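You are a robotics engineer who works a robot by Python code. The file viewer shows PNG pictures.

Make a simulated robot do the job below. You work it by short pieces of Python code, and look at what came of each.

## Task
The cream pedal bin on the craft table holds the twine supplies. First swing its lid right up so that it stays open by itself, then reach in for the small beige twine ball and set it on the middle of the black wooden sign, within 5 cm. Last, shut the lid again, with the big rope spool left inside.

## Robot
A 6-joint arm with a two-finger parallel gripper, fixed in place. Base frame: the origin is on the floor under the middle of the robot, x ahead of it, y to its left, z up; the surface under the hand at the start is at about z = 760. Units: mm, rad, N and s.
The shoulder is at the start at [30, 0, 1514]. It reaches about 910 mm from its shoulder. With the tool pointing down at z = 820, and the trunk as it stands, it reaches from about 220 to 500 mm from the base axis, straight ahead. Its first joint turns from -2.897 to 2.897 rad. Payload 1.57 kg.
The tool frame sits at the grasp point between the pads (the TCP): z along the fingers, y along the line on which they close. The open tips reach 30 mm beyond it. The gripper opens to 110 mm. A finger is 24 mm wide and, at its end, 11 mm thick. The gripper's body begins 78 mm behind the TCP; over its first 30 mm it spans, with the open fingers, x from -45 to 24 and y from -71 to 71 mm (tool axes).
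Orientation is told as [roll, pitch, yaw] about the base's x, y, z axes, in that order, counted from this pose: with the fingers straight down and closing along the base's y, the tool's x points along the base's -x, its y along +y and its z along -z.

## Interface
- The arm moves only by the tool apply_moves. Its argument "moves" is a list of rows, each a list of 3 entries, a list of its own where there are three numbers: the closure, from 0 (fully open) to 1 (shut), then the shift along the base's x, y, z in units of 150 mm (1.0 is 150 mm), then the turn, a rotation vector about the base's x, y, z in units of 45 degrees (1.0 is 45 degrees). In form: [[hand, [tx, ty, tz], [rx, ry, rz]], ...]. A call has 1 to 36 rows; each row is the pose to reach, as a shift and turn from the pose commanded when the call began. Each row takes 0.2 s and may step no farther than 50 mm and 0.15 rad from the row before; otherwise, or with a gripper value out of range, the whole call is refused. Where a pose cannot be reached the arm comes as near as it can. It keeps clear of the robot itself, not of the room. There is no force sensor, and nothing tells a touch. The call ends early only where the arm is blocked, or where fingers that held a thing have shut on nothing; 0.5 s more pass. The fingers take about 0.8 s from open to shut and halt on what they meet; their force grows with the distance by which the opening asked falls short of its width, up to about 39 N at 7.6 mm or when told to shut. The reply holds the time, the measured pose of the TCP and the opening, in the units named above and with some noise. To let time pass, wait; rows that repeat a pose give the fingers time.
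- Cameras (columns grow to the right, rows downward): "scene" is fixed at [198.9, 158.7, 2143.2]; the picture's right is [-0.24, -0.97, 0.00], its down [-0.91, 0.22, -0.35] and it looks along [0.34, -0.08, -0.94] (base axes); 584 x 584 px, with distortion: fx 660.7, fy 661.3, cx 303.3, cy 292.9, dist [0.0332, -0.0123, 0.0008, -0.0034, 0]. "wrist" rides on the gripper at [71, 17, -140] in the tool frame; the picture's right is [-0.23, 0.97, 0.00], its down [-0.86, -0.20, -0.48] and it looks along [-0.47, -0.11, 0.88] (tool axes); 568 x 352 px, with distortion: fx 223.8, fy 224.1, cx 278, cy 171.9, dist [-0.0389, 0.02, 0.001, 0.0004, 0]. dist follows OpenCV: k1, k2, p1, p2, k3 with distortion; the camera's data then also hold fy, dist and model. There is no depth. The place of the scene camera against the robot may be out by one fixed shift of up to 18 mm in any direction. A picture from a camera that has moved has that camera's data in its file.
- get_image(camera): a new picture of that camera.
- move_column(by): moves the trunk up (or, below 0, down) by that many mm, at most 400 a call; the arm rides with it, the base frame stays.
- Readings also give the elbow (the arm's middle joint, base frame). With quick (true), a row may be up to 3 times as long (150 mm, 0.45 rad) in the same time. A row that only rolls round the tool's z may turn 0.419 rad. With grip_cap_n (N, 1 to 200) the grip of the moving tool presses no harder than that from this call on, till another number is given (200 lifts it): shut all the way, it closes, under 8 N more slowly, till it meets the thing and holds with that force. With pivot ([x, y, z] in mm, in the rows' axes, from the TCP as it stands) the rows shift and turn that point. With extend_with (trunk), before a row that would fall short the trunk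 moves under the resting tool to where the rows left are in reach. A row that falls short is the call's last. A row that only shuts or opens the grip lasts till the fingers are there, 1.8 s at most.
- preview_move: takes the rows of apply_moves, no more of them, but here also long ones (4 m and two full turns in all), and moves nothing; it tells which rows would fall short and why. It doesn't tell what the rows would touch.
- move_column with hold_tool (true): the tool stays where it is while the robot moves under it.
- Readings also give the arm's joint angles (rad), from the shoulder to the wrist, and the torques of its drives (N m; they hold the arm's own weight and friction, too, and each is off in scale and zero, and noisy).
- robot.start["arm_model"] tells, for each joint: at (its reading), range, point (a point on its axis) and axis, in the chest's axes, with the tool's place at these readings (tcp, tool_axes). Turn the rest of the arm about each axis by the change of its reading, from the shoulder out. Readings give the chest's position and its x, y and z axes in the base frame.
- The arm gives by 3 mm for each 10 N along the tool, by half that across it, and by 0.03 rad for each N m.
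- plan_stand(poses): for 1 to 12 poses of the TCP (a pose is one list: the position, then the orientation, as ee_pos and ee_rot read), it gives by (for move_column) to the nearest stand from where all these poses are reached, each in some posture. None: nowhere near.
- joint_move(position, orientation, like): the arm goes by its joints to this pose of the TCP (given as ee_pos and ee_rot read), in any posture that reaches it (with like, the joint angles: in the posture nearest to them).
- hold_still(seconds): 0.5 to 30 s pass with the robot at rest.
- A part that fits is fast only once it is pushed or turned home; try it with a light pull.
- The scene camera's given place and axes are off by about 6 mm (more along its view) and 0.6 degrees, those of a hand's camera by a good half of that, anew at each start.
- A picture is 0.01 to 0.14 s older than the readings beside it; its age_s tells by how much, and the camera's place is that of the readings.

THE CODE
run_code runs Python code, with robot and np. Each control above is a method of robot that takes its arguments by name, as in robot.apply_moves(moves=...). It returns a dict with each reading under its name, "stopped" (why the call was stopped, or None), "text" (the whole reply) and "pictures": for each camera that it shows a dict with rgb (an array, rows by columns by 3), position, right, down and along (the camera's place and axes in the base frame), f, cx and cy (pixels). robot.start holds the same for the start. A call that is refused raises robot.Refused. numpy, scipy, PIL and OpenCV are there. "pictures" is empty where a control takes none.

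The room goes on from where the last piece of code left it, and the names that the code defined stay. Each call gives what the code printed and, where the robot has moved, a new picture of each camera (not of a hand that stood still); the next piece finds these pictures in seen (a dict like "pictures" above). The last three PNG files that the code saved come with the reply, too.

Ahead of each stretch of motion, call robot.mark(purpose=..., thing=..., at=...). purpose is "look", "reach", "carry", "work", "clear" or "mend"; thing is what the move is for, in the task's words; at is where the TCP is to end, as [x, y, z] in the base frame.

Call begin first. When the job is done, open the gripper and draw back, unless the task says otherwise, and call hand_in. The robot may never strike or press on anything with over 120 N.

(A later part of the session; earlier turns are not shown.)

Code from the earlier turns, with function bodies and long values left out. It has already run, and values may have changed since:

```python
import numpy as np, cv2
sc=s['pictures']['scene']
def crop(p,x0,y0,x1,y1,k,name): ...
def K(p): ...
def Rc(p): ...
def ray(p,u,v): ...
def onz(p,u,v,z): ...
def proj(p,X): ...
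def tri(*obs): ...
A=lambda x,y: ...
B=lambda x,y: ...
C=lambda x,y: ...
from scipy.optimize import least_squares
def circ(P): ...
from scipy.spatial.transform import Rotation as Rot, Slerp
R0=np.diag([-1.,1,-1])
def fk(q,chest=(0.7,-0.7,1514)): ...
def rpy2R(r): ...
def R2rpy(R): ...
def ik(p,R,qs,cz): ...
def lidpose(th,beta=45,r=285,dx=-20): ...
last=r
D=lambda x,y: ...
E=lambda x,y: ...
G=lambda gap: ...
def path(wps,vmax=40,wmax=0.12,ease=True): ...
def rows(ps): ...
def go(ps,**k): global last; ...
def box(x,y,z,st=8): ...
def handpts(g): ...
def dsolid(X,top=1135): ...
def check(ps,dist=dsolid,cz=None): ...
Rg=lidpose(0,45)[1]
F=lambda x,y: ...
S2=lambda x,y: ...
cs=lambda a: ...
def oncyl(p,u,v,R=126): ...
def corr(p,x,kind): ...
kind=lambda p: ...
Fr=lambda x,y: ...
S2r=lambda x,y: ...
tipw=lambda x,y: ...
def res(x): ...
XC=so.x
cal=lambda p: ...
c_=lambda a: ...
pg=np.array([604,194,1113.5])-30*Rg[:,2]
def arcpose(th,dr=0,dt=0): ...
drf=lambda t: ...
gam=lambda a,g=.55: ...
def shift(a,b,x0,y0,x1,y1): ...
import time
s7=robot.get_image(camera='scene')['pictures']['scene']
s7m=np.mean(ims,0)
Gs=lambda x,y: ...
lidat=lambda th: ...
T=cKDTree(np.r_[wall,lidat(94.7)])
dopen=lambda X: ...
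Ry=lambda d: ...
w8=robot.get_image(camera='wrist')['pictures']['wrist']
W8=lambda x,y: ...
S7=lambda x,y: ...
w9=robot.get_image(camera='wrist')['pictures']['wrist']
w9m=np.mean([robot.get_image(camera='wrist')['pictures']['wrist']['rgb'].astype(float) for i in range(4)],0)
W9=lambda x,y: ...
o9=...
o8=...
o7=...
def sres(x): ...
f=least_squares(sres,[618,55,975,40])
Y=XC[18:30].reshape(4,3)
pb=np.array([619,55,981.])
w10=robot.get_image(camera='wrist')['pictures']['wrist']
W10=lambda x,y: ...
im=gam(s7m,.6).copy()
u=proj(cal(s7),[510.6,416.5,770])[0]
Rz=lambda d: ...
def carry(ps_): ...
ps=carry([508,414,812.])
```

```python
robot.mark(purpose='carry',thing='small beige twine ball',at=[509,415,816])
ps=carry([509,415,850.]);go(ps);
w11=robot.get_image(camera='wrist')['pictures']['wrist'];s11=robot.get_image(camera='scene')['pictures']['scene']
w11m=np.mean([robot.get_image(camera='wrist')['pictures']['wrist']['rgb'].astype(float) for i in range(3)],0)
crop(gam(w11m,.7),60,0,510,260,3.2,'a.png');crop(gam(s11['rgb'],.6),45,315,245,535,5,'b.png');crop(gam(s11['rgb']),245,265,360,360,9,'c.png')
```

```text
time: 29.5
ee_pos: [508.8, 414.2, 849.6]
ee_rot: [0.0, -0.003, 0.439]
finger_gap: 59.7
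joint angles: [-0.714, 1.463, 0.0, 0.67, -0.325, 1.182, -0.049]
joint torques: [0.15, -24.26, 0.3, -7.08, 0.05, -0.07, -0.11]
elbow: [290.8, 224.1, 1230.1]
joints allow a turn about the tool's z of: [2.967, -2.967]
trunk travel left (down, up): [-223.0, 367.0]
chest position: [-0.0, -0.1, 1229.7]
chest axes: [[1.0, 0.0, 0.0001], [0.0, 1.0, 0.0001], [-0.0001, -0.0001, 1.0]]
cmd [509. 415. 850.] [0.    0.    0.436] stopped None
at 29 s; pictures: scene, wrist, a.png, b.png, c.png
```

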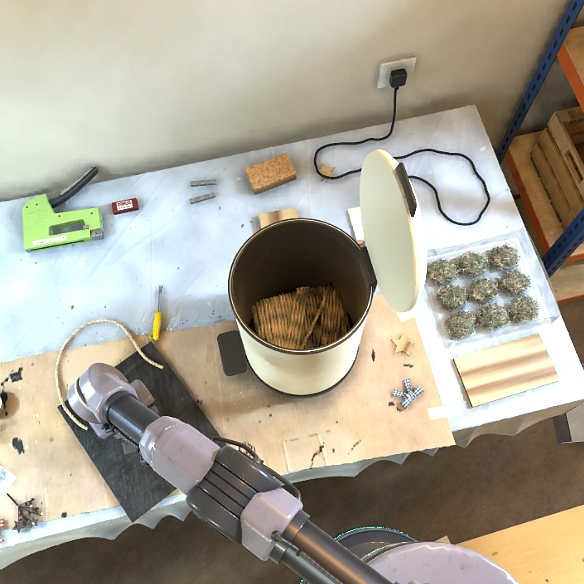

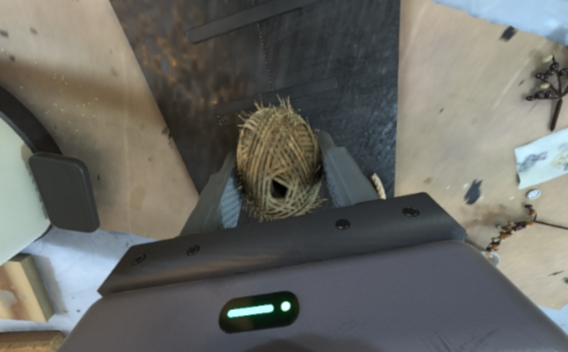

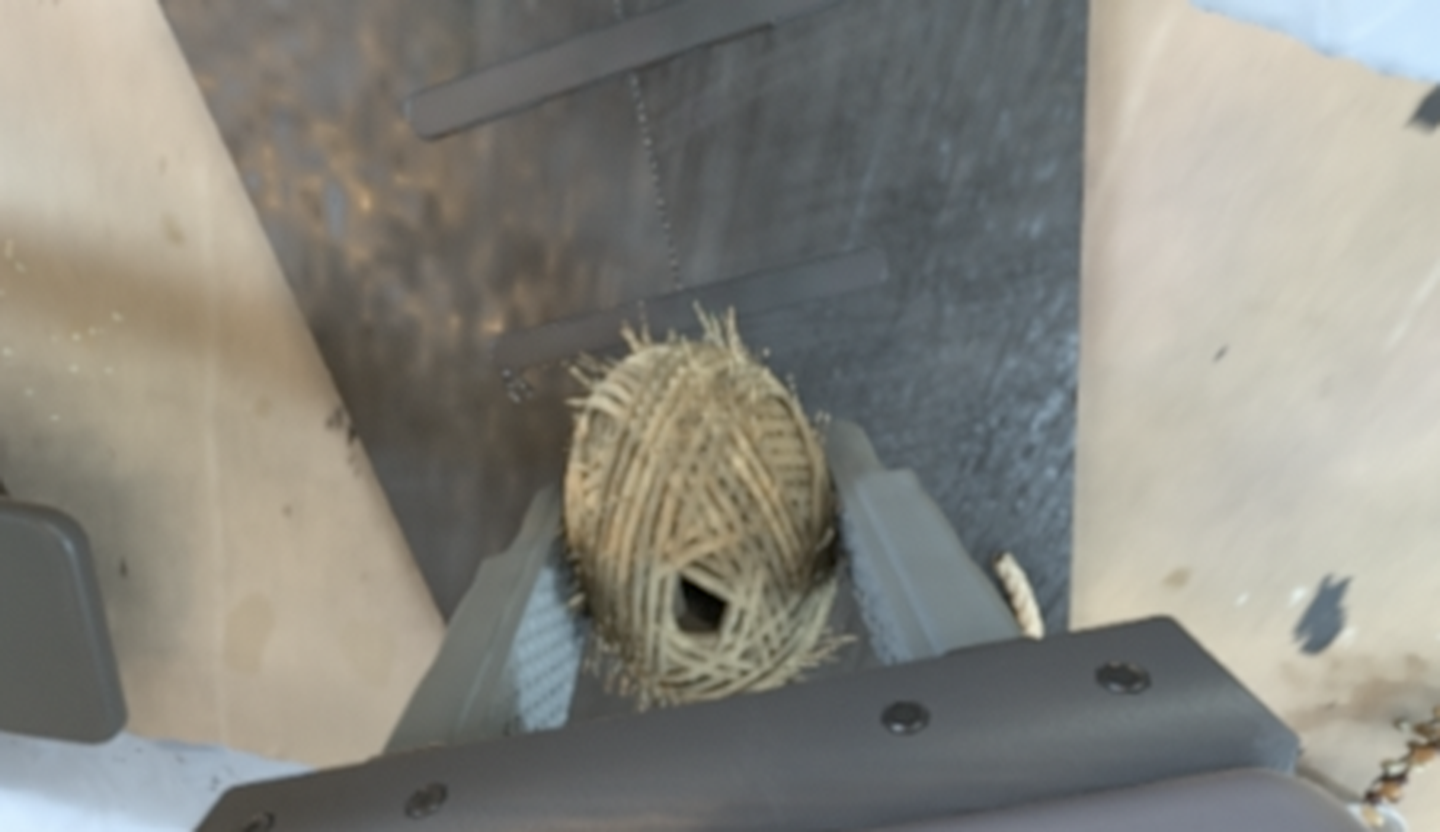

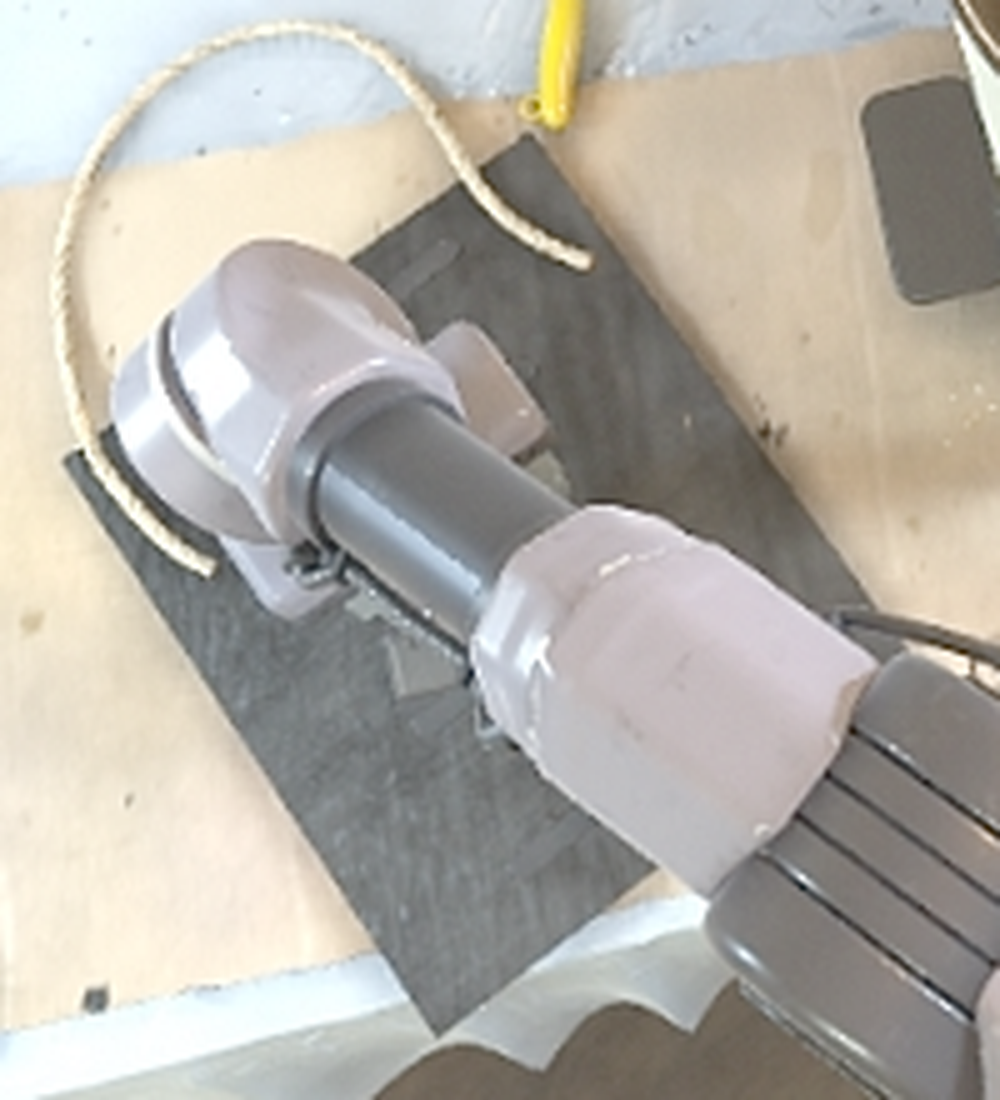

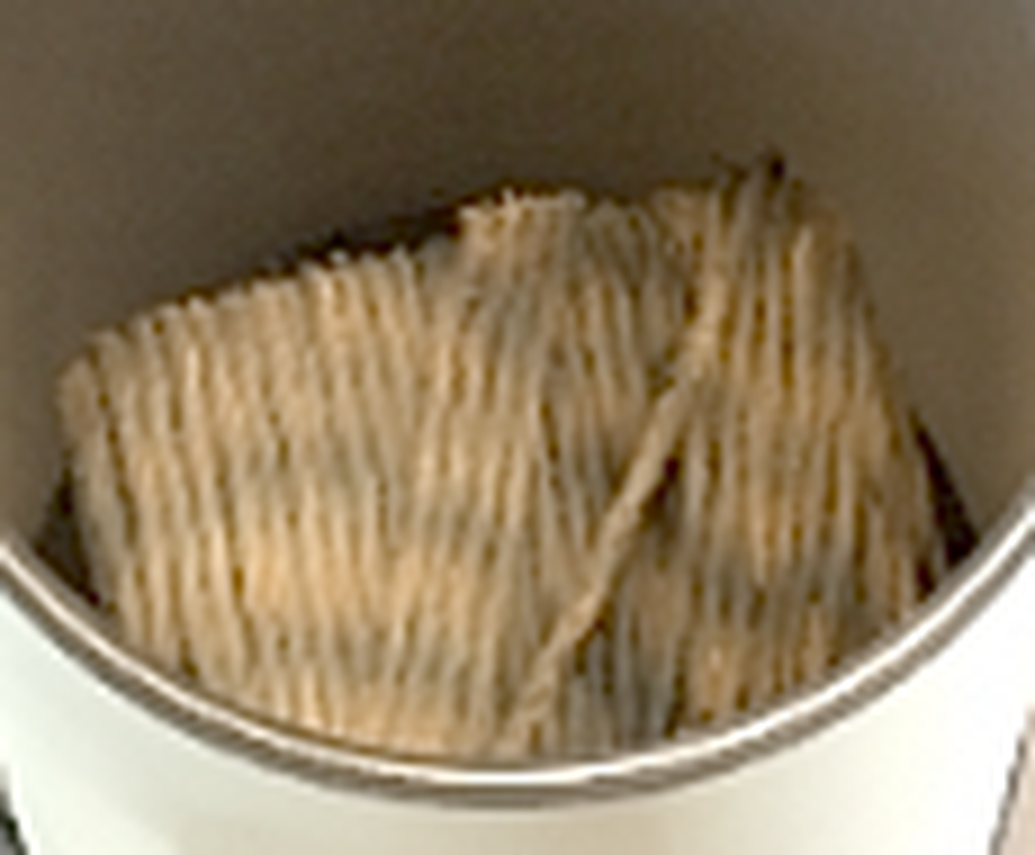

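```python
W11=lambda x,y:(cal(w11),60+x/3.2-.5,y/3.2-.5)
SS=lambda x,y:(cal(s7),45+x/5-.5,315+y/5-.5)
W8b=lambda x,y:(cal(w8),370+x/6-.5,y/6-.5)
print('glue',tri(W11(515,385),SS(638,530)))
print('stick3 end',tri(W11(885,262),SS(415,728)))
print('stick4 end',tri(W11(412,120),SS(757,675)),tri(W11(412,120),c_(E(397,295))))
print('rope end',tri(W11(1003,555),SS(217,572)),tri(W11(1003,555),c_(E(886,424))))
print('rope end2',tri(W8b(275,355),SS(592,262)),tri(W8b(275,355),c_(E(455,712))))
print('c3',tri(W8b(1005,70),SS(63,458)))
print('table spot',tri(W11(1220,353),SS(129,800)),tri(W11(1220,353),c_(E(1046,167))),tri(W11(1177,578),c_(E(1061,367))),tri(W11(175,231),c_(E(207,457))))
for z in (765,770,775):
    l=[onz(*W11(*a),z) for a in ((158,0),(445,620))];r_=[onz(*W11(*a),z) for a in ((1088,0),(1072,625))]
    d=l[1]-l[0];d/=np.linalg.norm(d);n=np.array([-d[1],d[0],0])
    cs_=[onz(*SS(*a),z) for a in ((918,663),(440,1037),(63,458),(530,131))]
    print(z,[round((x-l[0])@n,1) for x in r_],[round((x-l[0])@n,1) for x in cs_],np.mean(cs_,0))
# where the spool's top was, under the ball
print('strand',tri(W9(520,305),W10(500,225),W8(600,305)))
a0=cv2.cvtColor(gam(w9m,.7),cv2.COLOR_RGB2GRAY).astype(np.float32);a1=cv2.cvtColor(gam(w10['rgb'],.7),cv2.COLOR_RGB2GRAY).astype(np.float32);a2=cv2.cvtColor(gam(s11['rgb']),cv2.COLOR_RGB2GRAY).astype(np.float32)
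def samp(a,p,X):
    u=proj(cal(p),X).astype(np.float32);v=cv2.remap(a,u[None,:,0],u[None,:,1],cv2.INTER_CUBIC)[0];v=v-v.mean();return v/np.linalg.norm(v)
for c in [(570,55),(575,90),(600,115),(600,-5),(575,20)]:
    sc_=[]
    for z in np.arange(890,960,1.):
        X=np.array([[c[0]+i,c[1]+j,z] for i in np.arange(-10,11) for j in np.arange(-12,13)]);sc_.append((samp(a0,w9,X)@samp(a1,w10,X),z))
    print(c,max(sc_))
```

```text
glue (array([507.4, 355.2, 770.8]), [np.float64(0.6), np.float64(0.6)])
stick3 end (array([447.9, 451.4, 787.3]), [np.float64(0.1), np.float64(0.1)])
stick4 end (array([440.5, 319. , 762.5]), [np.float64(0.6), np.float64(0.6)]) (array([439. , 320.7, 767.3]), [np.float64(2.0), np.float64(2.0)])
rope end (array([529.6, 523. , 778.3]), [np.float64(1.1), np.float64(1.1)]) (array([535.6, 531.8, 766.5]), [np.float64(1.8), np.float64(1.8)])
rope end2 (array([623.8, 355.1, 774.4]), [np.float64(0.0), np.float64(0.0)]) (array([622.9, 354. , 778.7]), [np.float64(1.1), np.float64(1.1)])
c3 (array([595.7, 581.3, 767.2]), [np.float64(0.2), np.float64(0.2)])
table spot (array([452.1, 571. , 763.2]), [np.float64(0.1), np.float64(0.1)]) (array([452.6, 576.6, 756. ]), [np.float64(0.0), np.float64(0.0)]) (array([532.9, 605.2, 758.5]), [np.float64(0.0), np.float64(0.0)]) (array([485.4, 247.6, 757.6]), [np.float64(0.7), np.float64(0.7)])
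765 [np.float64(231.3), np.float64(233.0)] [np.float64(-1.8), np.float64(227.9), np.float64(227.9), np.float64(-1.5)] [511.956 418.063 765.   ]
770 [np.float64(226.2), np.float64(227.8)] [np.float64(-4.6), np.float64(224.3), np.float64(224.3), np.float64(-4.3)] [510.834 417.116 770.   ]
775 [np.float64(221.0), np.float64(222.6)] [np.float64(-7.4), np.float64(220.6), np.float64(220.6), np.float64(-7.1)] [509.712 416.168 775.   ]
strand (array([ 556.5,   64.8, 1014.4]), [np.float64(1.2), np.float64(0.6), np.float64(0.9)])
(570, 55) (np.float32(0.713607), np.float64(944.0))
(575, 90) (np.float32(0.71582437), np.float64(959.0))
(600, 115) (np.float32(0.78148955), np.float64(916.0))
(600, -5) (np.float32(0.29749846), np.float64(947.0))
(575, 20) (np.float32(0.53221804), np.float64(944.0))
at 29 s; pictures: none, as the robot has not moved
```

```python
pp=np.array([509.5,416,812.])
robot.mark(purpose='carry',thing='small beige twine ball',at=pp.tolist())
go(path([(pp,Rz(25),1)],vmax=14),grip_cap_n=9);
w12=robot.get_image(camera='wrist')['pictures']['wrist']
crop(gam(w12['rgb'],.7),60,0,510,260,3.2,'a.png');print(shift(w11,w12,262,170,298,205),shift(w11,w12,255,110,305,150))
```

```text
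time: 31.7
ee_pos: [508.6, 415.7, 817.6]
ee_rot: [0.008, 0.0, 0.437]
finger_gap: 62.9
joint angles: [-0.712, 1.593, 0.0, 0.501, -0.333, 1.23, -0.068]
joint torques: [0.36, -18.63, 0.43, -5.47, -0.4, -0.93, -0.05]
elbow: [289.0, 226.0, 1186.8]
joints allow a turn about the tool's z of: [2.967, -2.967]
trunk travel left (down, up): [-223.0, 367.0]
chest position: [-2.3, 0.5, 1230.1]
chest axes: [[1.0, 0.0, 0.0011], [0.0, 1.0, 0.0008], [-0.0011, -0.0008, 1.0]]
cmd [509.5 416.  812. ] [0.    0.    0.436] stopped None
(array([-3.44, -0.7 ]), 0.948) (array([-1.16, -1.15]), 0.636)
at 32 s; pictures: scene, wrist, a.png
```

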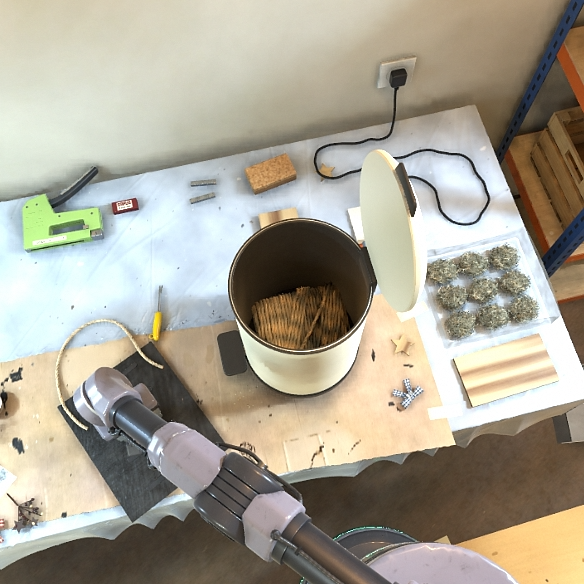

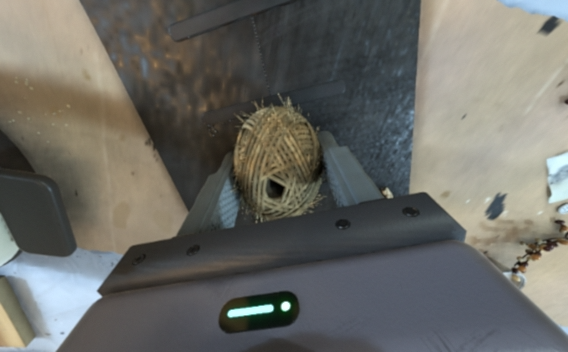

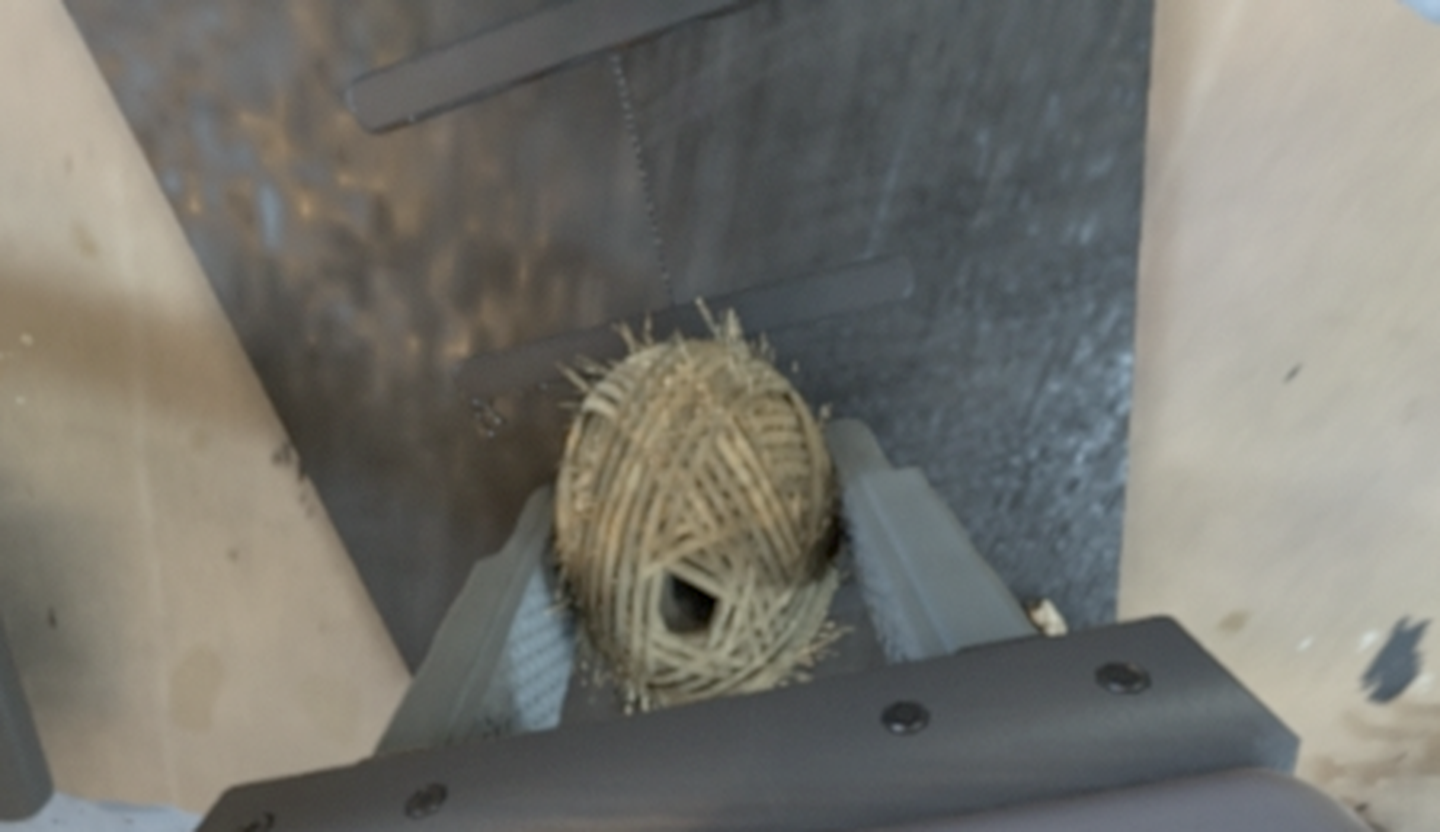

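```python
robot.mark(purpose='clear',thing='small beige twine ball',at=[509,416,820])
go([(np.array([509.5,416,z]),Rz(25),G(g)) for z,g in ((816,68),(818,78),(819,90),(820,108))]);
time.sleep(1.5)
w13=robot.get_image(camera='wrist')['pictures']['wrist']
crop(gam(w13['rgb'],.7),60,0,510,260,3.2,'a.png')
```

```text
time: 33.0
ee_pos: [509.1, 415.1, 819.2]
ee_rot: [-0.004, 0.001, 0.438]
finger_gap: 107.8
joint angles: [-0.716, 1.574, 0.0, 0.529, -0.34, 1.22, -0.058]
joint torques: [-0.16, -23.54, 0.27, -6.43, 0.07, 0.05, -0.11]
elbow: [289.7, 222.9, 1190.3]
joints allow a turn about the tool's z of: [2.967, -2.967]
trunk travel left (down, up): [-223.0, 367.0]
chest position: [0.1, -0.9, 1229.4]
chest axes: [[1.0, 0.0, 0.0], [0.0, 1.0, 0.0], [0.0, 0.0, 1.0]]
cmd [509.5 416.  820. ] [0.    0.    0.436] stopped None
at 33 s; pictures: scene, wrist, a.png
```

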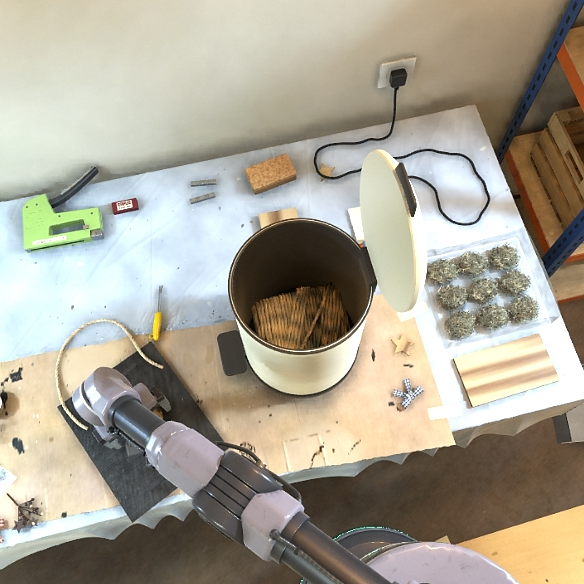

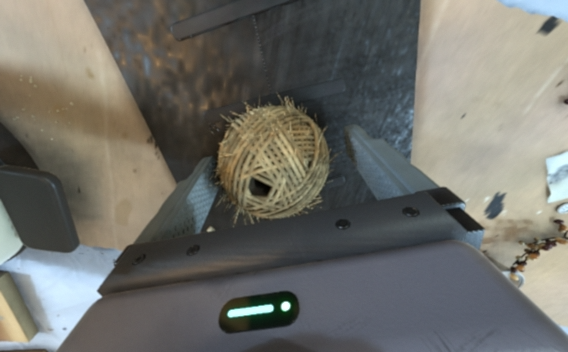

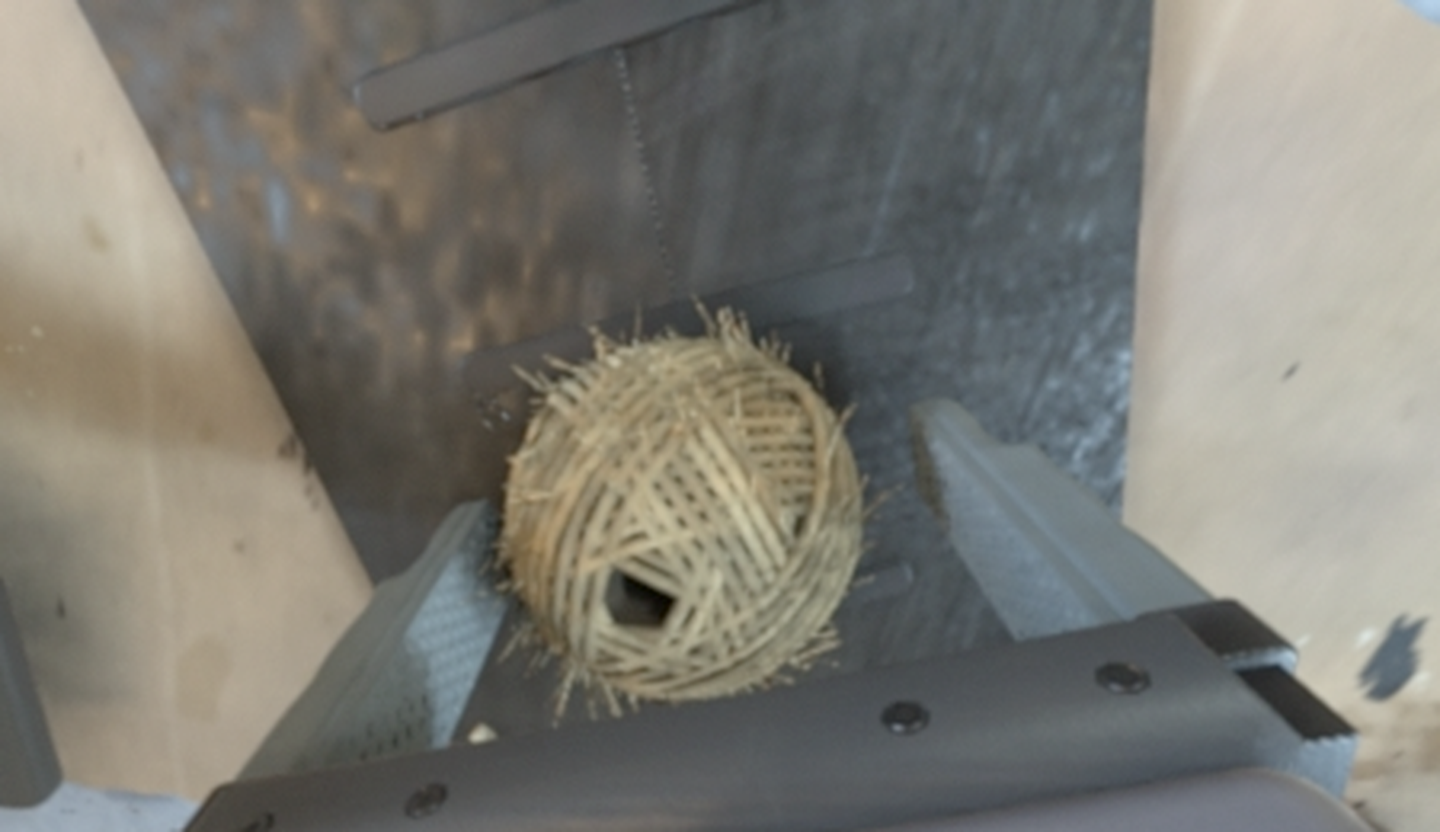

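```python
time.sleep(2)
w14=robot.get_image(camera='wrist')['pictures']['wrist']
print(shift(w13,w14,245,150,300,205))
W13=lambda x,y:(cal(w13),60+x/3.2-.5,y/3.2-.5)
o13=[W13(*a) for a in [(503,520),(520,440),(580,378),(670,338),(760,355),(830,415),(862,510),(845,600),(790,665),(680,700),(590,672),(530,605)]]
def sr(x,obs,R=40):
    r=[]
    for a in obs:
        o,d=ray(*a);v=x[:3]-o;r.append(np.linalg.norm(v-d*(v@d))-R)
    return r
f=least_squares(sr,[510,416,808],args=(o13,));print(f.x,f.fun.round(1),Rz(25).T@(f.x-last['ee_pos']))
pt,Rt=arcpose(94.7,dr=3.5)
Rmid=Slerp([0,1],Rot.from_matrix([Rz(25),Rt]))
ps=path([(np.array([509,415,900.]),Rz(25),G(108)),(np.array([508,392,1020.]),Rmid(.08).as_matrix(),G(100)),(np.array([518,270,1220.]),Rmid(.42).as_matrix(),G(70)),(np.array([542,90,1380.]),Rmid(.78).as_matrix(),G(45)),(np.array([560,-30,1427.]),Rmid(.95).as_matrix(),G(40)),(np.array([568,-80,1421.]),Rt,G(40)),(pt+[-7,0,9],Rt,G(34)),(pt,Rt,G(13))],vmax=44)
check(ps,dopen);print(len(ps),robot.preview_move(moves=rows(ps))['text'])
print('lid moved?',shift(s7,robot.get_image(camera='scene')['pictures']['scene'],352,145,385,180))
```

```text
(array([-0., -0.]), 1.0)
[508.596 409.477 811.756] [ 0.4  0.6 -0.9  0.4  0.2 -0.1 -0.3  0.1  0.1  0.2 -0.  -0.6] [ 2.833 -4.883  7.444]
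[509. 416. 837.] [-0.72  1.52  0.6  -0.33  1.21 -0.05] 0 {'fing': 178, 'body': 175, 'cam': 236, 'wrist': 199}
[509. 416. 872.] [-0.72  1.42  0.7  -0.33  1.21 -0.06] 0 {'fing': 178, 'body': 175, 'cam': 236, 'wrist': 199}
[509. 414. 915.] [-0.71  1.3   0.8  -0.34  1.22 -0.05] 0 {'fing': 175, 'body': 173, 'cam': 234, 'wrist': 197}
[508. 408. 958.] [-0.71  1.18  0.91 -0.34  1.21 -0.04] 0 {'fing': 171, 'body': 168, 'cam': 230, 'wrist': 193}
[ 508.  398. 1000.] [-0.7   1.06  1.02 -0.35  1.2  -0.02] 0 {'fing': 164, 'body': 159, 'cam': 223, 'wrist': 190}
[ 508.  384. 1041.] [-0.69  0.94  1.13 -0.36  1.17 -0.  ] 0 {'fing': 153, 'body': 147, 'cam': 217, 'wrist': 192}
[ 509.  366. 1081.] [-0.67  0.82  1.23 -0.37  1.14  0.02] 0 {'fing': 138, 'body': 140, 'cam': 216, 'wrist': 199}
[ 511.  345. 1118.] [-0.65  0.71  1.32 -0.38  1.12  0.05] 0 {'fing': 122, 'body': 142, 'cam': 219, 'wrist': 211}
[ 513.  321. 1155.] [-0.62  0.61  1.4  -0.39  1.09  0.07] 0 {'fing': 107, 'body': 152, 'cam': 226, 'wrist': 226}
[ 515.  295. 1189.] [-0.59  0.51  1.46 -0.4   1.07  0.08] 0 {'fing': 99, 'body': 169, 'cam': 236, 'wrist': 244}
[ 518.  268. 1222.] [-0.55  0.41  1.52 -0.41  1.05  0.08] 0 {'fing': 104, 'body': 190, 'cam': 249, 'wrist': 263}
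[ 521.  239. 1255.] [-0.5   0.33  1.55 -0.42  1.04  0.07] 0 {'fing': 122, 'body': 215, 'cam': 263, 'wrist': 274}
[ 525.  209. 1286.] [-0.45  0.25  1.58 -0.41  1.04  0.04] 0 {'fing': 147, 'body': 213, 'cam': 278, 'wrist': 256}
[ 529.  177. 1315.] [-0.39  0.19  1.59 -0.4   1.04  0.  ] 0 {'fing': 176, 'body': 189, 'cam': 261, 'wrist': 241}
[ 534.  144. 1342.] [-0.31  0.13  1.59 -0.37  1.03 -0.05] 0 {'fing': 182, 'body': 167, 'cam': 242, 'wrist': 226}
[ 539.  109. 1368.] [-0.23  0.09  1.59 -0.33  1.03 -0.12] 0 {'fing': 152, 'body': 149, 'cam': 225, 'wrist': 213}
[ 545.   73. 1390.] [-0.14  0.06  1.57 -0.27  1.03 -0.21] 0 {'fing': 123, 'body': 132, 'cam': 210, 'wrist': 204}
[ 551.   34. 1409.] [-0.04  0.05  1.55 -0.2   1.02 -0.3 ] 0 {'fing': 91, 'body': 121, 'cam': 196, 'wrist': 198}
[ 557.   -6. 1422.] [ 0.07  0.05  1.53 -0.11  1.01 -0.41] 0 {'fing': 55, 'body': 119, 'cam': 182, 'wrist': 195}
[ 562.  -49. 1429.] [ 0.18  0.05  1.52 -0.01  0.99 -0.53] 0 {'fing': 22, 'body': 123, 'cam': 171, 'wrist': 195}
[ 569.  -82. 1419.] [ 0.26  0.08  1.53  0.09  0.95 -0.63] 0 {'fing': 11, 'body': 113, 'cam': 157, 'wrist': 184}
[ 579.  -92. 1398.] [ 0.28  0.11  1.56  0.14  0.89 -0.67] 0 {'fing': 14, 'body': 92, 'cam': 138, 'wrist': 164}
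[ 587.  -92. 1389.] [ 0.27  0.13  1.56  0.15  0.86 -0.66] 0 {'fing': 3, 'body': 80, 'cam': 127, 'wrist': 152}
23 every row is in reach
lid moved? (array([ 0.01, -0.02]), 0.999)
at 33 s; pictures: scene, wrist
```

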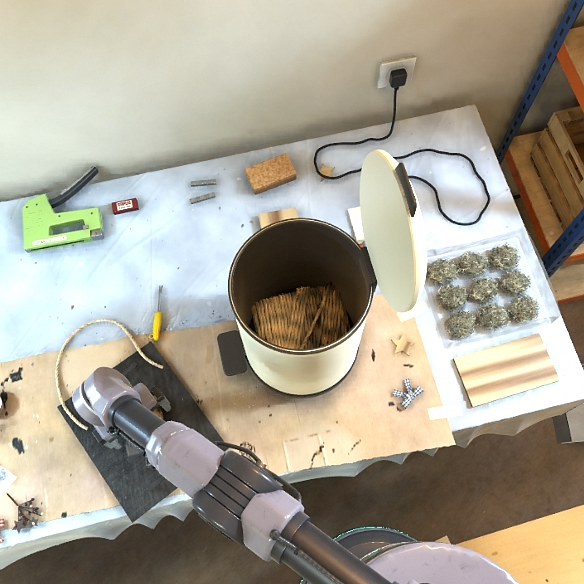

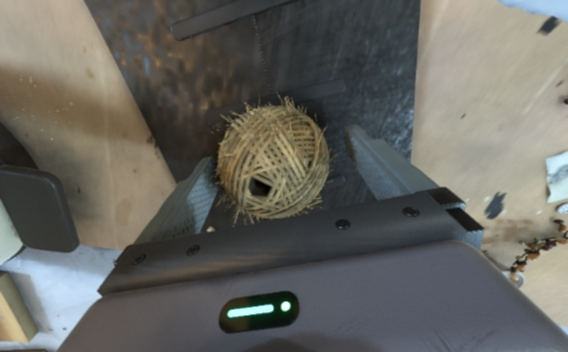

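```python
robot.mark(purpose='reach',thing='lid of the cream pedal bin',at=pt.round().tolist())
ps=path([(np.array([509.5,414,900.]),Rz(25),G(108)),(np.array([508,392,1020.]),Rmid(.08).as_matrix(),G(100)),(np.array([518,270,1220.]),Rmid(.42).as_matrix(),G(70)),(np.array([542,90,1382.]),Rmid(.78).as_matrix(),G(45)),(np.array([559,-35,1433.]),Rmid(.95).as_matrix(),G(38)),(np.array([566,-82,1428.]),Rt,G(38)),(np.array([571,-93,1414.]),Rt,G(36))],vmax=44)
ps+=[(pt+[-9,-1,13],Rt,G(28)),(pt+[-3,0,4],Rt,G(19)),(pt,Rt,G(13))]
check(ps[-8:],dopen);go(ps);
w15=robot.get_image(camera='wrist')['pictures']['wrist'];s15=robot.get_image(camera='scene')['pictures']['scene']
crop(w15,230,90,340,200,9,'a.png');crop(gam(s15['rgb'],.7),45,315,245,535,5,'b.png')
```

```text
[ 554.   11. 1422.] [ 0.02  0.05  1.52 -0.16  1.04 -0.37] 0 {'fing': 73, 'body': 123, 'cam': 191, 'wrist': 199}
[ 559.  -30. 1432.] [ 0.13  0.05  1.5  -0.07  1.03 -0.48] 0 {'fing': 38, 'body': 127, 'cam': 180, 'wrist': 199}
[ 562.  -66. 1435.] [ 0.22  0.06  1.5   0.02  1.01 -0.58] 0 {'fing': 24, 'body': 128, 'cam': 172, 'wrist': 200}
[ 568.  -86. 1424.] [ 0.27  0.08  1.52  0.09  0.97 -0.65] 0 {'fing': 17, 'body': 117, 'cam': 161, 'wrist': 189}
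[ 571.  -93. 1414.] [ 0.28  0.09  1.53  0.12  0.95 -0.67] 0 {'fing': 16, 'body': 109, 'cam': 154, 'wrist': 181}
[ 578.  -93. 1402.] [ 0.28  0.11  1.55  0.14  0.91 -0.67] 0 {'fing': 11, 'body': 95, 'cam': 141, 'wrist': 167}
[ 584.  -92. 1393.] [ 0.27  0.13  1.56  0.15  0.88 -0.67] 0 {'fing': 7, 'body': 85, 'cam': 132, 'wrist': 157}
[ 587.  -92. 1389.] [ 0.27  0.13  1.56  0.15  0.86 -0.66] 0 {'fing': 3, 'body': 80, 'cam': 127, 'wrist': 152}
time: 38.6
ee_pos: [586.4, -91.9, 1388.1]
ee_rot: [0.116, -0.77, -0.067]
finger_gap: 35.9
joint angles: [0.272, 0.138, 0.0, 1.559, 0.159, 0.864, -0.67]
joint torques: [-0.34, -11.34, 0.33, -8.11, 0.25, -0.46, -0.05]
elbow: [107.9, -22.8, 1564.6]
joints allow a turn about the tool's z of: [3.665, -2.269]
trunk travel left (down, up): [-223.0, 367.0]
chest position: [-0.1, -0.9, 1229.4]
chest axes: [[1.0, 0.0, 0.0002], [0.0, 1.0, 0.0], [-0.0002, 0.0, 1.0]]
cmd [ 586.5  -91.9 1388.7] [ 0.114 -0.77  -0.068] stopped None
at 39 s; pictures: scene, wrist, a.png, b.png
```

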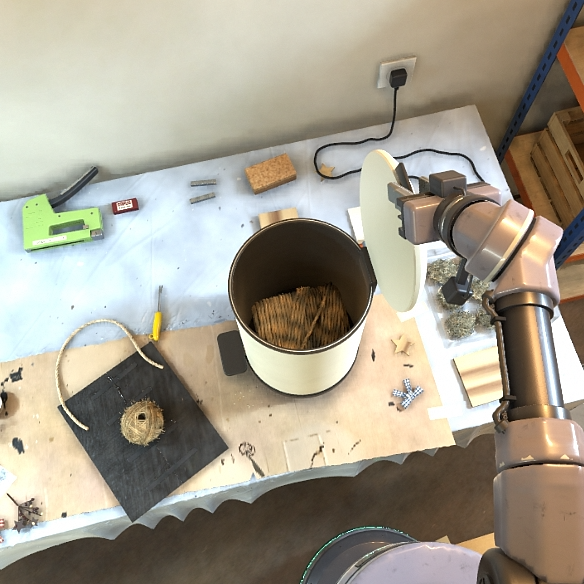

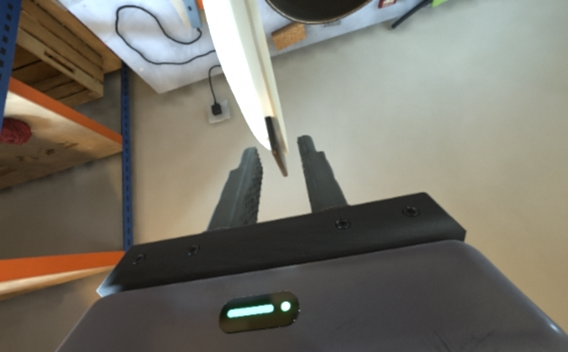

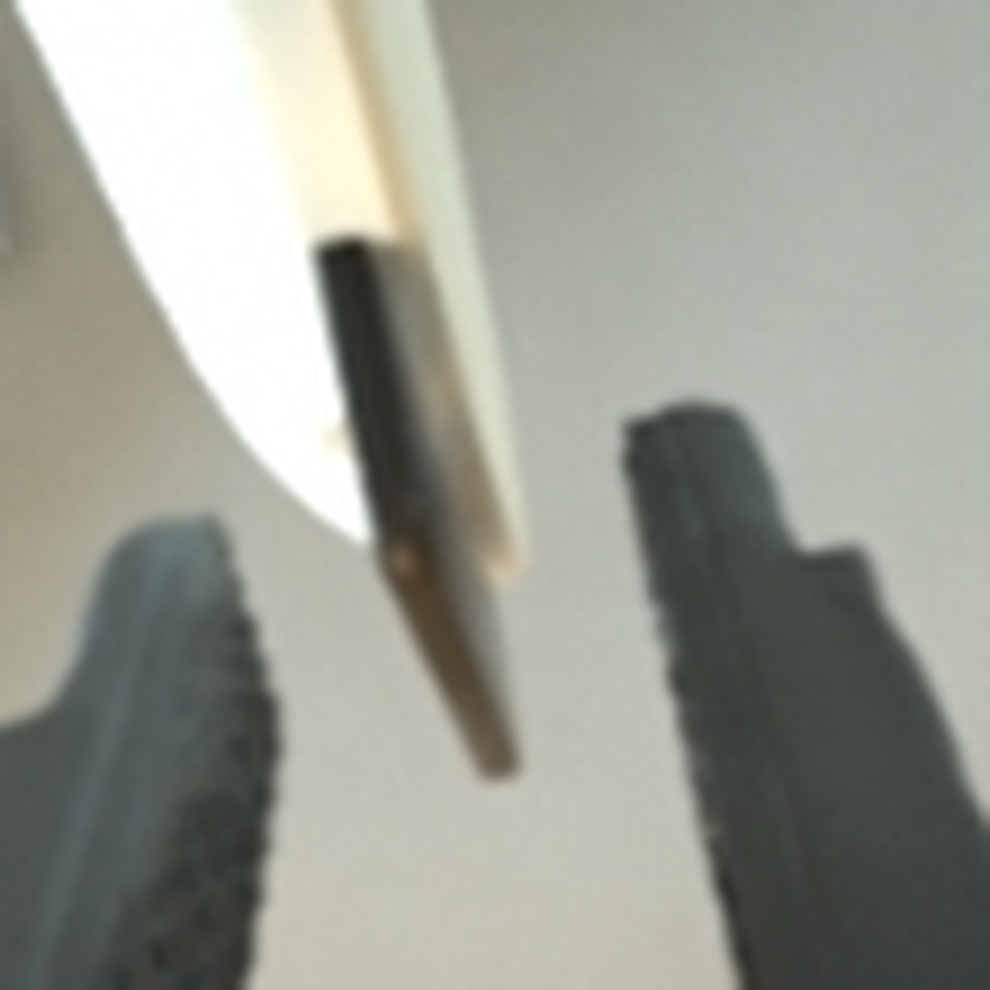

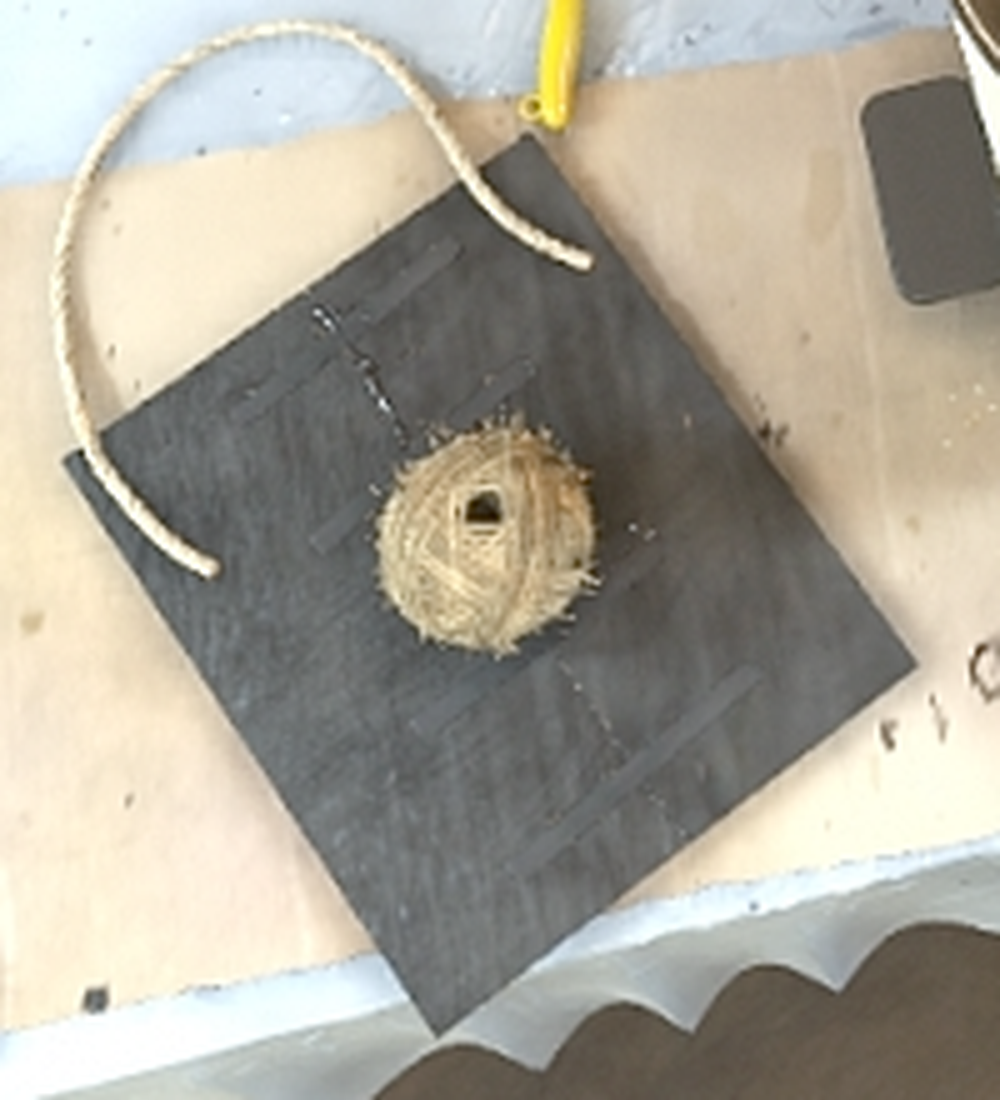

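```python
robot.mark(purpose='work',thing='lid of the cream pedal bin',at=pg.round().tolist())
r=go([(pt,Rt,G(13))],grip_cap_n=200)
if r['finger_gap']<17:
    drf=lambda t:np.interp(t,[0,45,95],[0,1.5,3.5])
    ps=path([(*arcpose(t,dr=drf(t)),G(13)) for t in (85,75,65,55,45,35,25,15,7,0)],vmax=23)
    go(ps)
w16=robot.get_image(camera='wrist')['pictures']['wrist'];s16=robot.get_image(camera='scene')['pictures']['scene']
crop(w16,230,90,340,200,9,'a.png');crop(s16,190,180,410,420,4.5,'b.png')
```

```text
time: 39.3
ee_pos: [586.4, -91.8, 1388.1]
ee_rot: [0.116, -0.77, -0.067]
finger_gap: 12.9
joint angles: [0.272, 0.138, 0.0, 1.559, 0.159, 0.864, -0.67]
joint torques: [-0.25, -11.99, 0.22, -8.06, 0.32, -0.5, -0.09]
elbow: [107.9, -22.8, 1564.6]
joints allow a turn about the tool's z of: [3.665, -2.269]
trunk travel left (down, up): [-223.0, 367.0]
chest position: [0.0, -0.9, 1229.4]
chest axes: [[1.0, 0.0, 0.0001], [0.0, 1.0, 0.0], [-0.0001, 0.0, 1.0]]
cmd [ 586.5  -91.9 1388.7] [ 0.114 -0.77  -0.068] stopped None
time: 44.3
ee_pos: [583.1, 214.8, 1113.3]
ee_rot: [-1.572, -0.004, 0.785]
finger_gap: 12.9
joint angles: [-0.792, 1.122, 0.0, 1.381, -2.185, 1.922, 0.316]
joint torques: [-0.29, -21.24, 0.37, -4.84, -0.67, 0.24, -0.13]
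elbow: [260.2, 231.6, 1347.5]
joints allow a turn about the tool's z of: [2.618, -3.316]
trunk travel left (down, up): [-223.0, 367.0]
chest position: [0.3, -0.7, 1229.4]
chest axes: [[1.0, 0.0, -0.0002], [0.0, 1.0, -0.0002], [0.0002, 0.0002, 1.0]]
cmd [ 582.8  215.2 1113.5] [-1.571  0.     0.785] stopped None
at 44 s; pictures: scene, wrist, a.png, b.png
```

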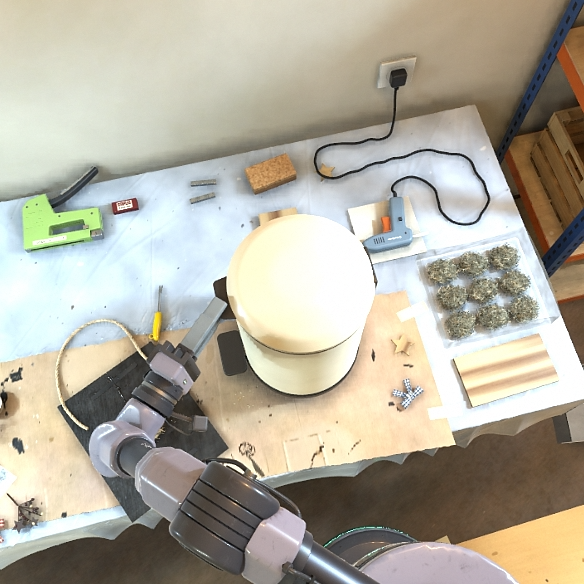

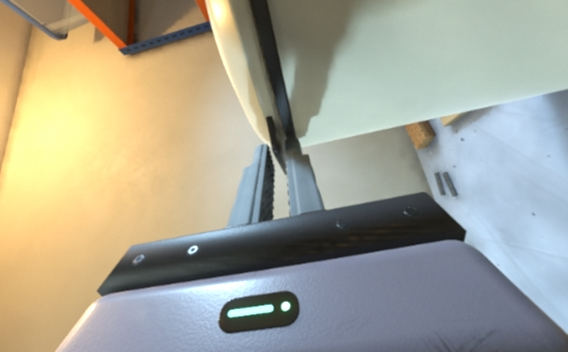

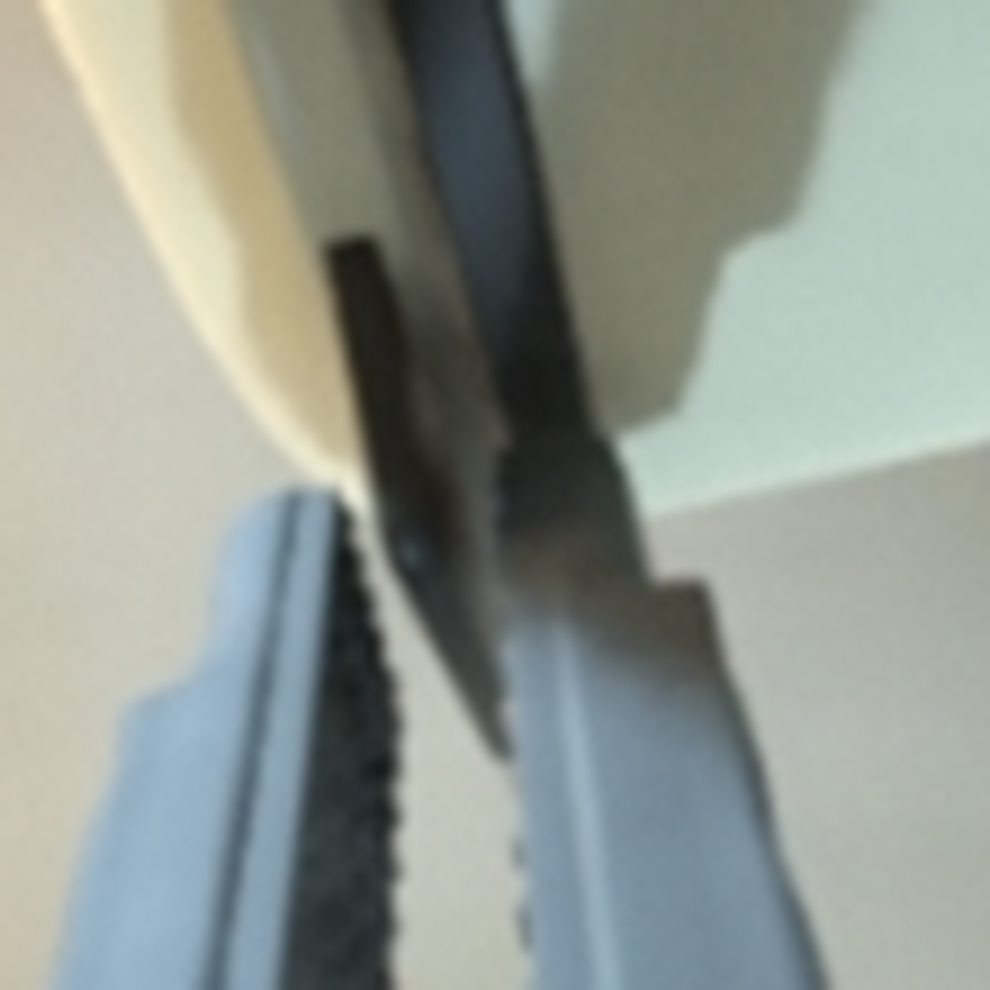

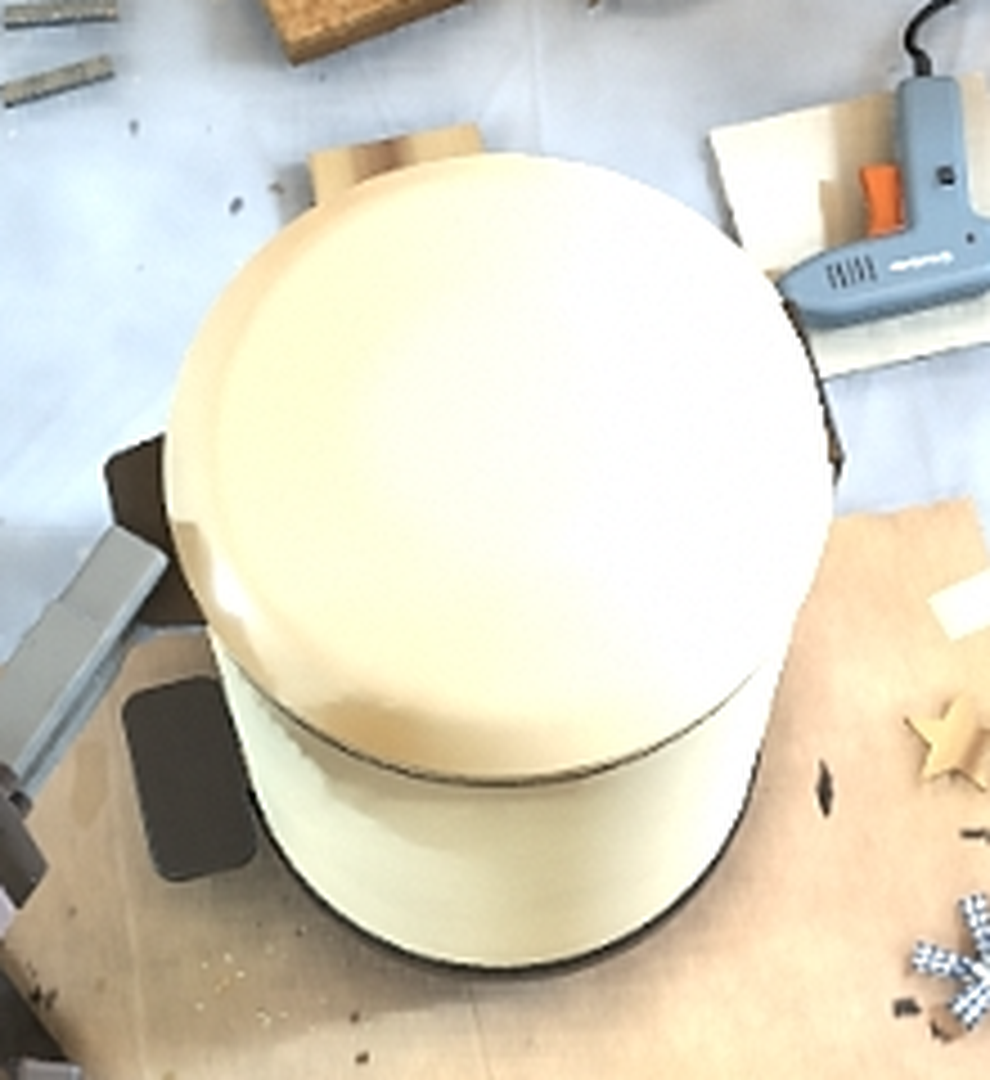

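```python
pe=np.array([445,230,1150.])
robot.mark(purpose='clear',thing='lid of the cream pedal bin',at=pe.tolist())
ps=path([(pg+[-32,19,1],Rg,G(40)),(np.array([500,240,1126.]),Rg,G(90)),(pe,Rg,0)],vmax=32)
check(ps);go(ps);
s17=robot.get_image(camera='scene')['pictures']['scene']
crop(s17,0,0,584,584,2,'a.png')
for n,b in dict(tab=(208,270,240,325),seam=(255,335,345,362),pedal=(212,328,245,380),foot=(270,380,340,400),rope=(50,315,170,375)).items():
    try:print(n,shift(sc,s17,*b))
    except Exception as e:print(n,'n/a')
print('ball',shift(s15,s17,122,400,155,430),onz(*SS(487,538),810),'sign middle',[510.8,417])
```

```text
[ 573.  222. 1113.] [-0.82  1.12  1.39 -2.17  1.94  0.31] 0 {'fing': 12, 'body': 106, 'cam': 139, 'wrist': 172}
[ 551.  234. 1114.] [-0.86  1.1   1.42 -2.16  1.97  0.31] 0 {'fing': 29, 'body': 127, 'cam': 163, 'wrist': 195}
[ 522.  240. 1120.] [-0.91  1.06  1.5  -2.13  2.01  0.33] 0 {'fing': 46, 'body': 149, 'cam': 188, 'wrist': 218}
[ 492.  239. 1129.] [-0.96  1.01  1.6  -2.11  2.04  0.36] 0 {'fing': 61, 'body': 167, 'cam': 208, 'wrist': 238}
[ 468.  235. 1139.] [-0.99  0.95  1.68 -2.08  2.06  0.38] 0 {'fing': 72, 'body': 180, 'cam': 223, 'wrist': 252}
[ 453.  232. 1146.] [-1.02  0.92  1.74 -2.06  2.07  0.4 ] 0 {'fing': 81, 'body': 189, 'cam': 233, 'wrist': 261}
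[ 445.  230. 1150.] [-1.03  0.9   1.76 -2.06  2.07  0.4 ] 0 {'fing': 85, 'body': 193, 'cam': 238, 'wrist': 265}
time: 46.1
ee_pos: [444.9, 228.3, 1149.2]
ee_rot: [-1.57, -0.002, 0.788]
finger_gap: 109.0
joint angles: [-1.026, 0.897, 0.0, 1.772, -2.058, 2.066, 0.414]
joint torques: [0.19, -17.82, 0.3, -3.71, -0.46, 0.41, -0.08]
elbow: [179.3, 249.6, 1415.6]
joints allow a turn about the tool's z of: [2.443, -3.316]
trunk travel left (down, up): [-223.0, 367.0]
chest position: [0.1, -1.0, 1229.4]
chest axes: [[1.0, 0.0, 0.0], [0.0, 1.0, 0.0], [0.0, 0.0, 1.0]]
cmd [ 445.  230. 1150.] [-1.571 -0.     0.785] stopped None
tab (array([-0.01,  0.01]), 1.0)
seam (array([-0.05, -0.04]), 0.946)
pedal (array([ 0.05, -0.29]), 0.956)
foot (array([-0.01,  0.01]), 0.997)
rope (array([-0.  , -0.01]), 1.0)
ball (array([-0., -0.]), 0.999) [510.562 408.522 810.   ] sign middle [510.8, 417]
at 46 s; pictures: scene, wrist, a.png
```

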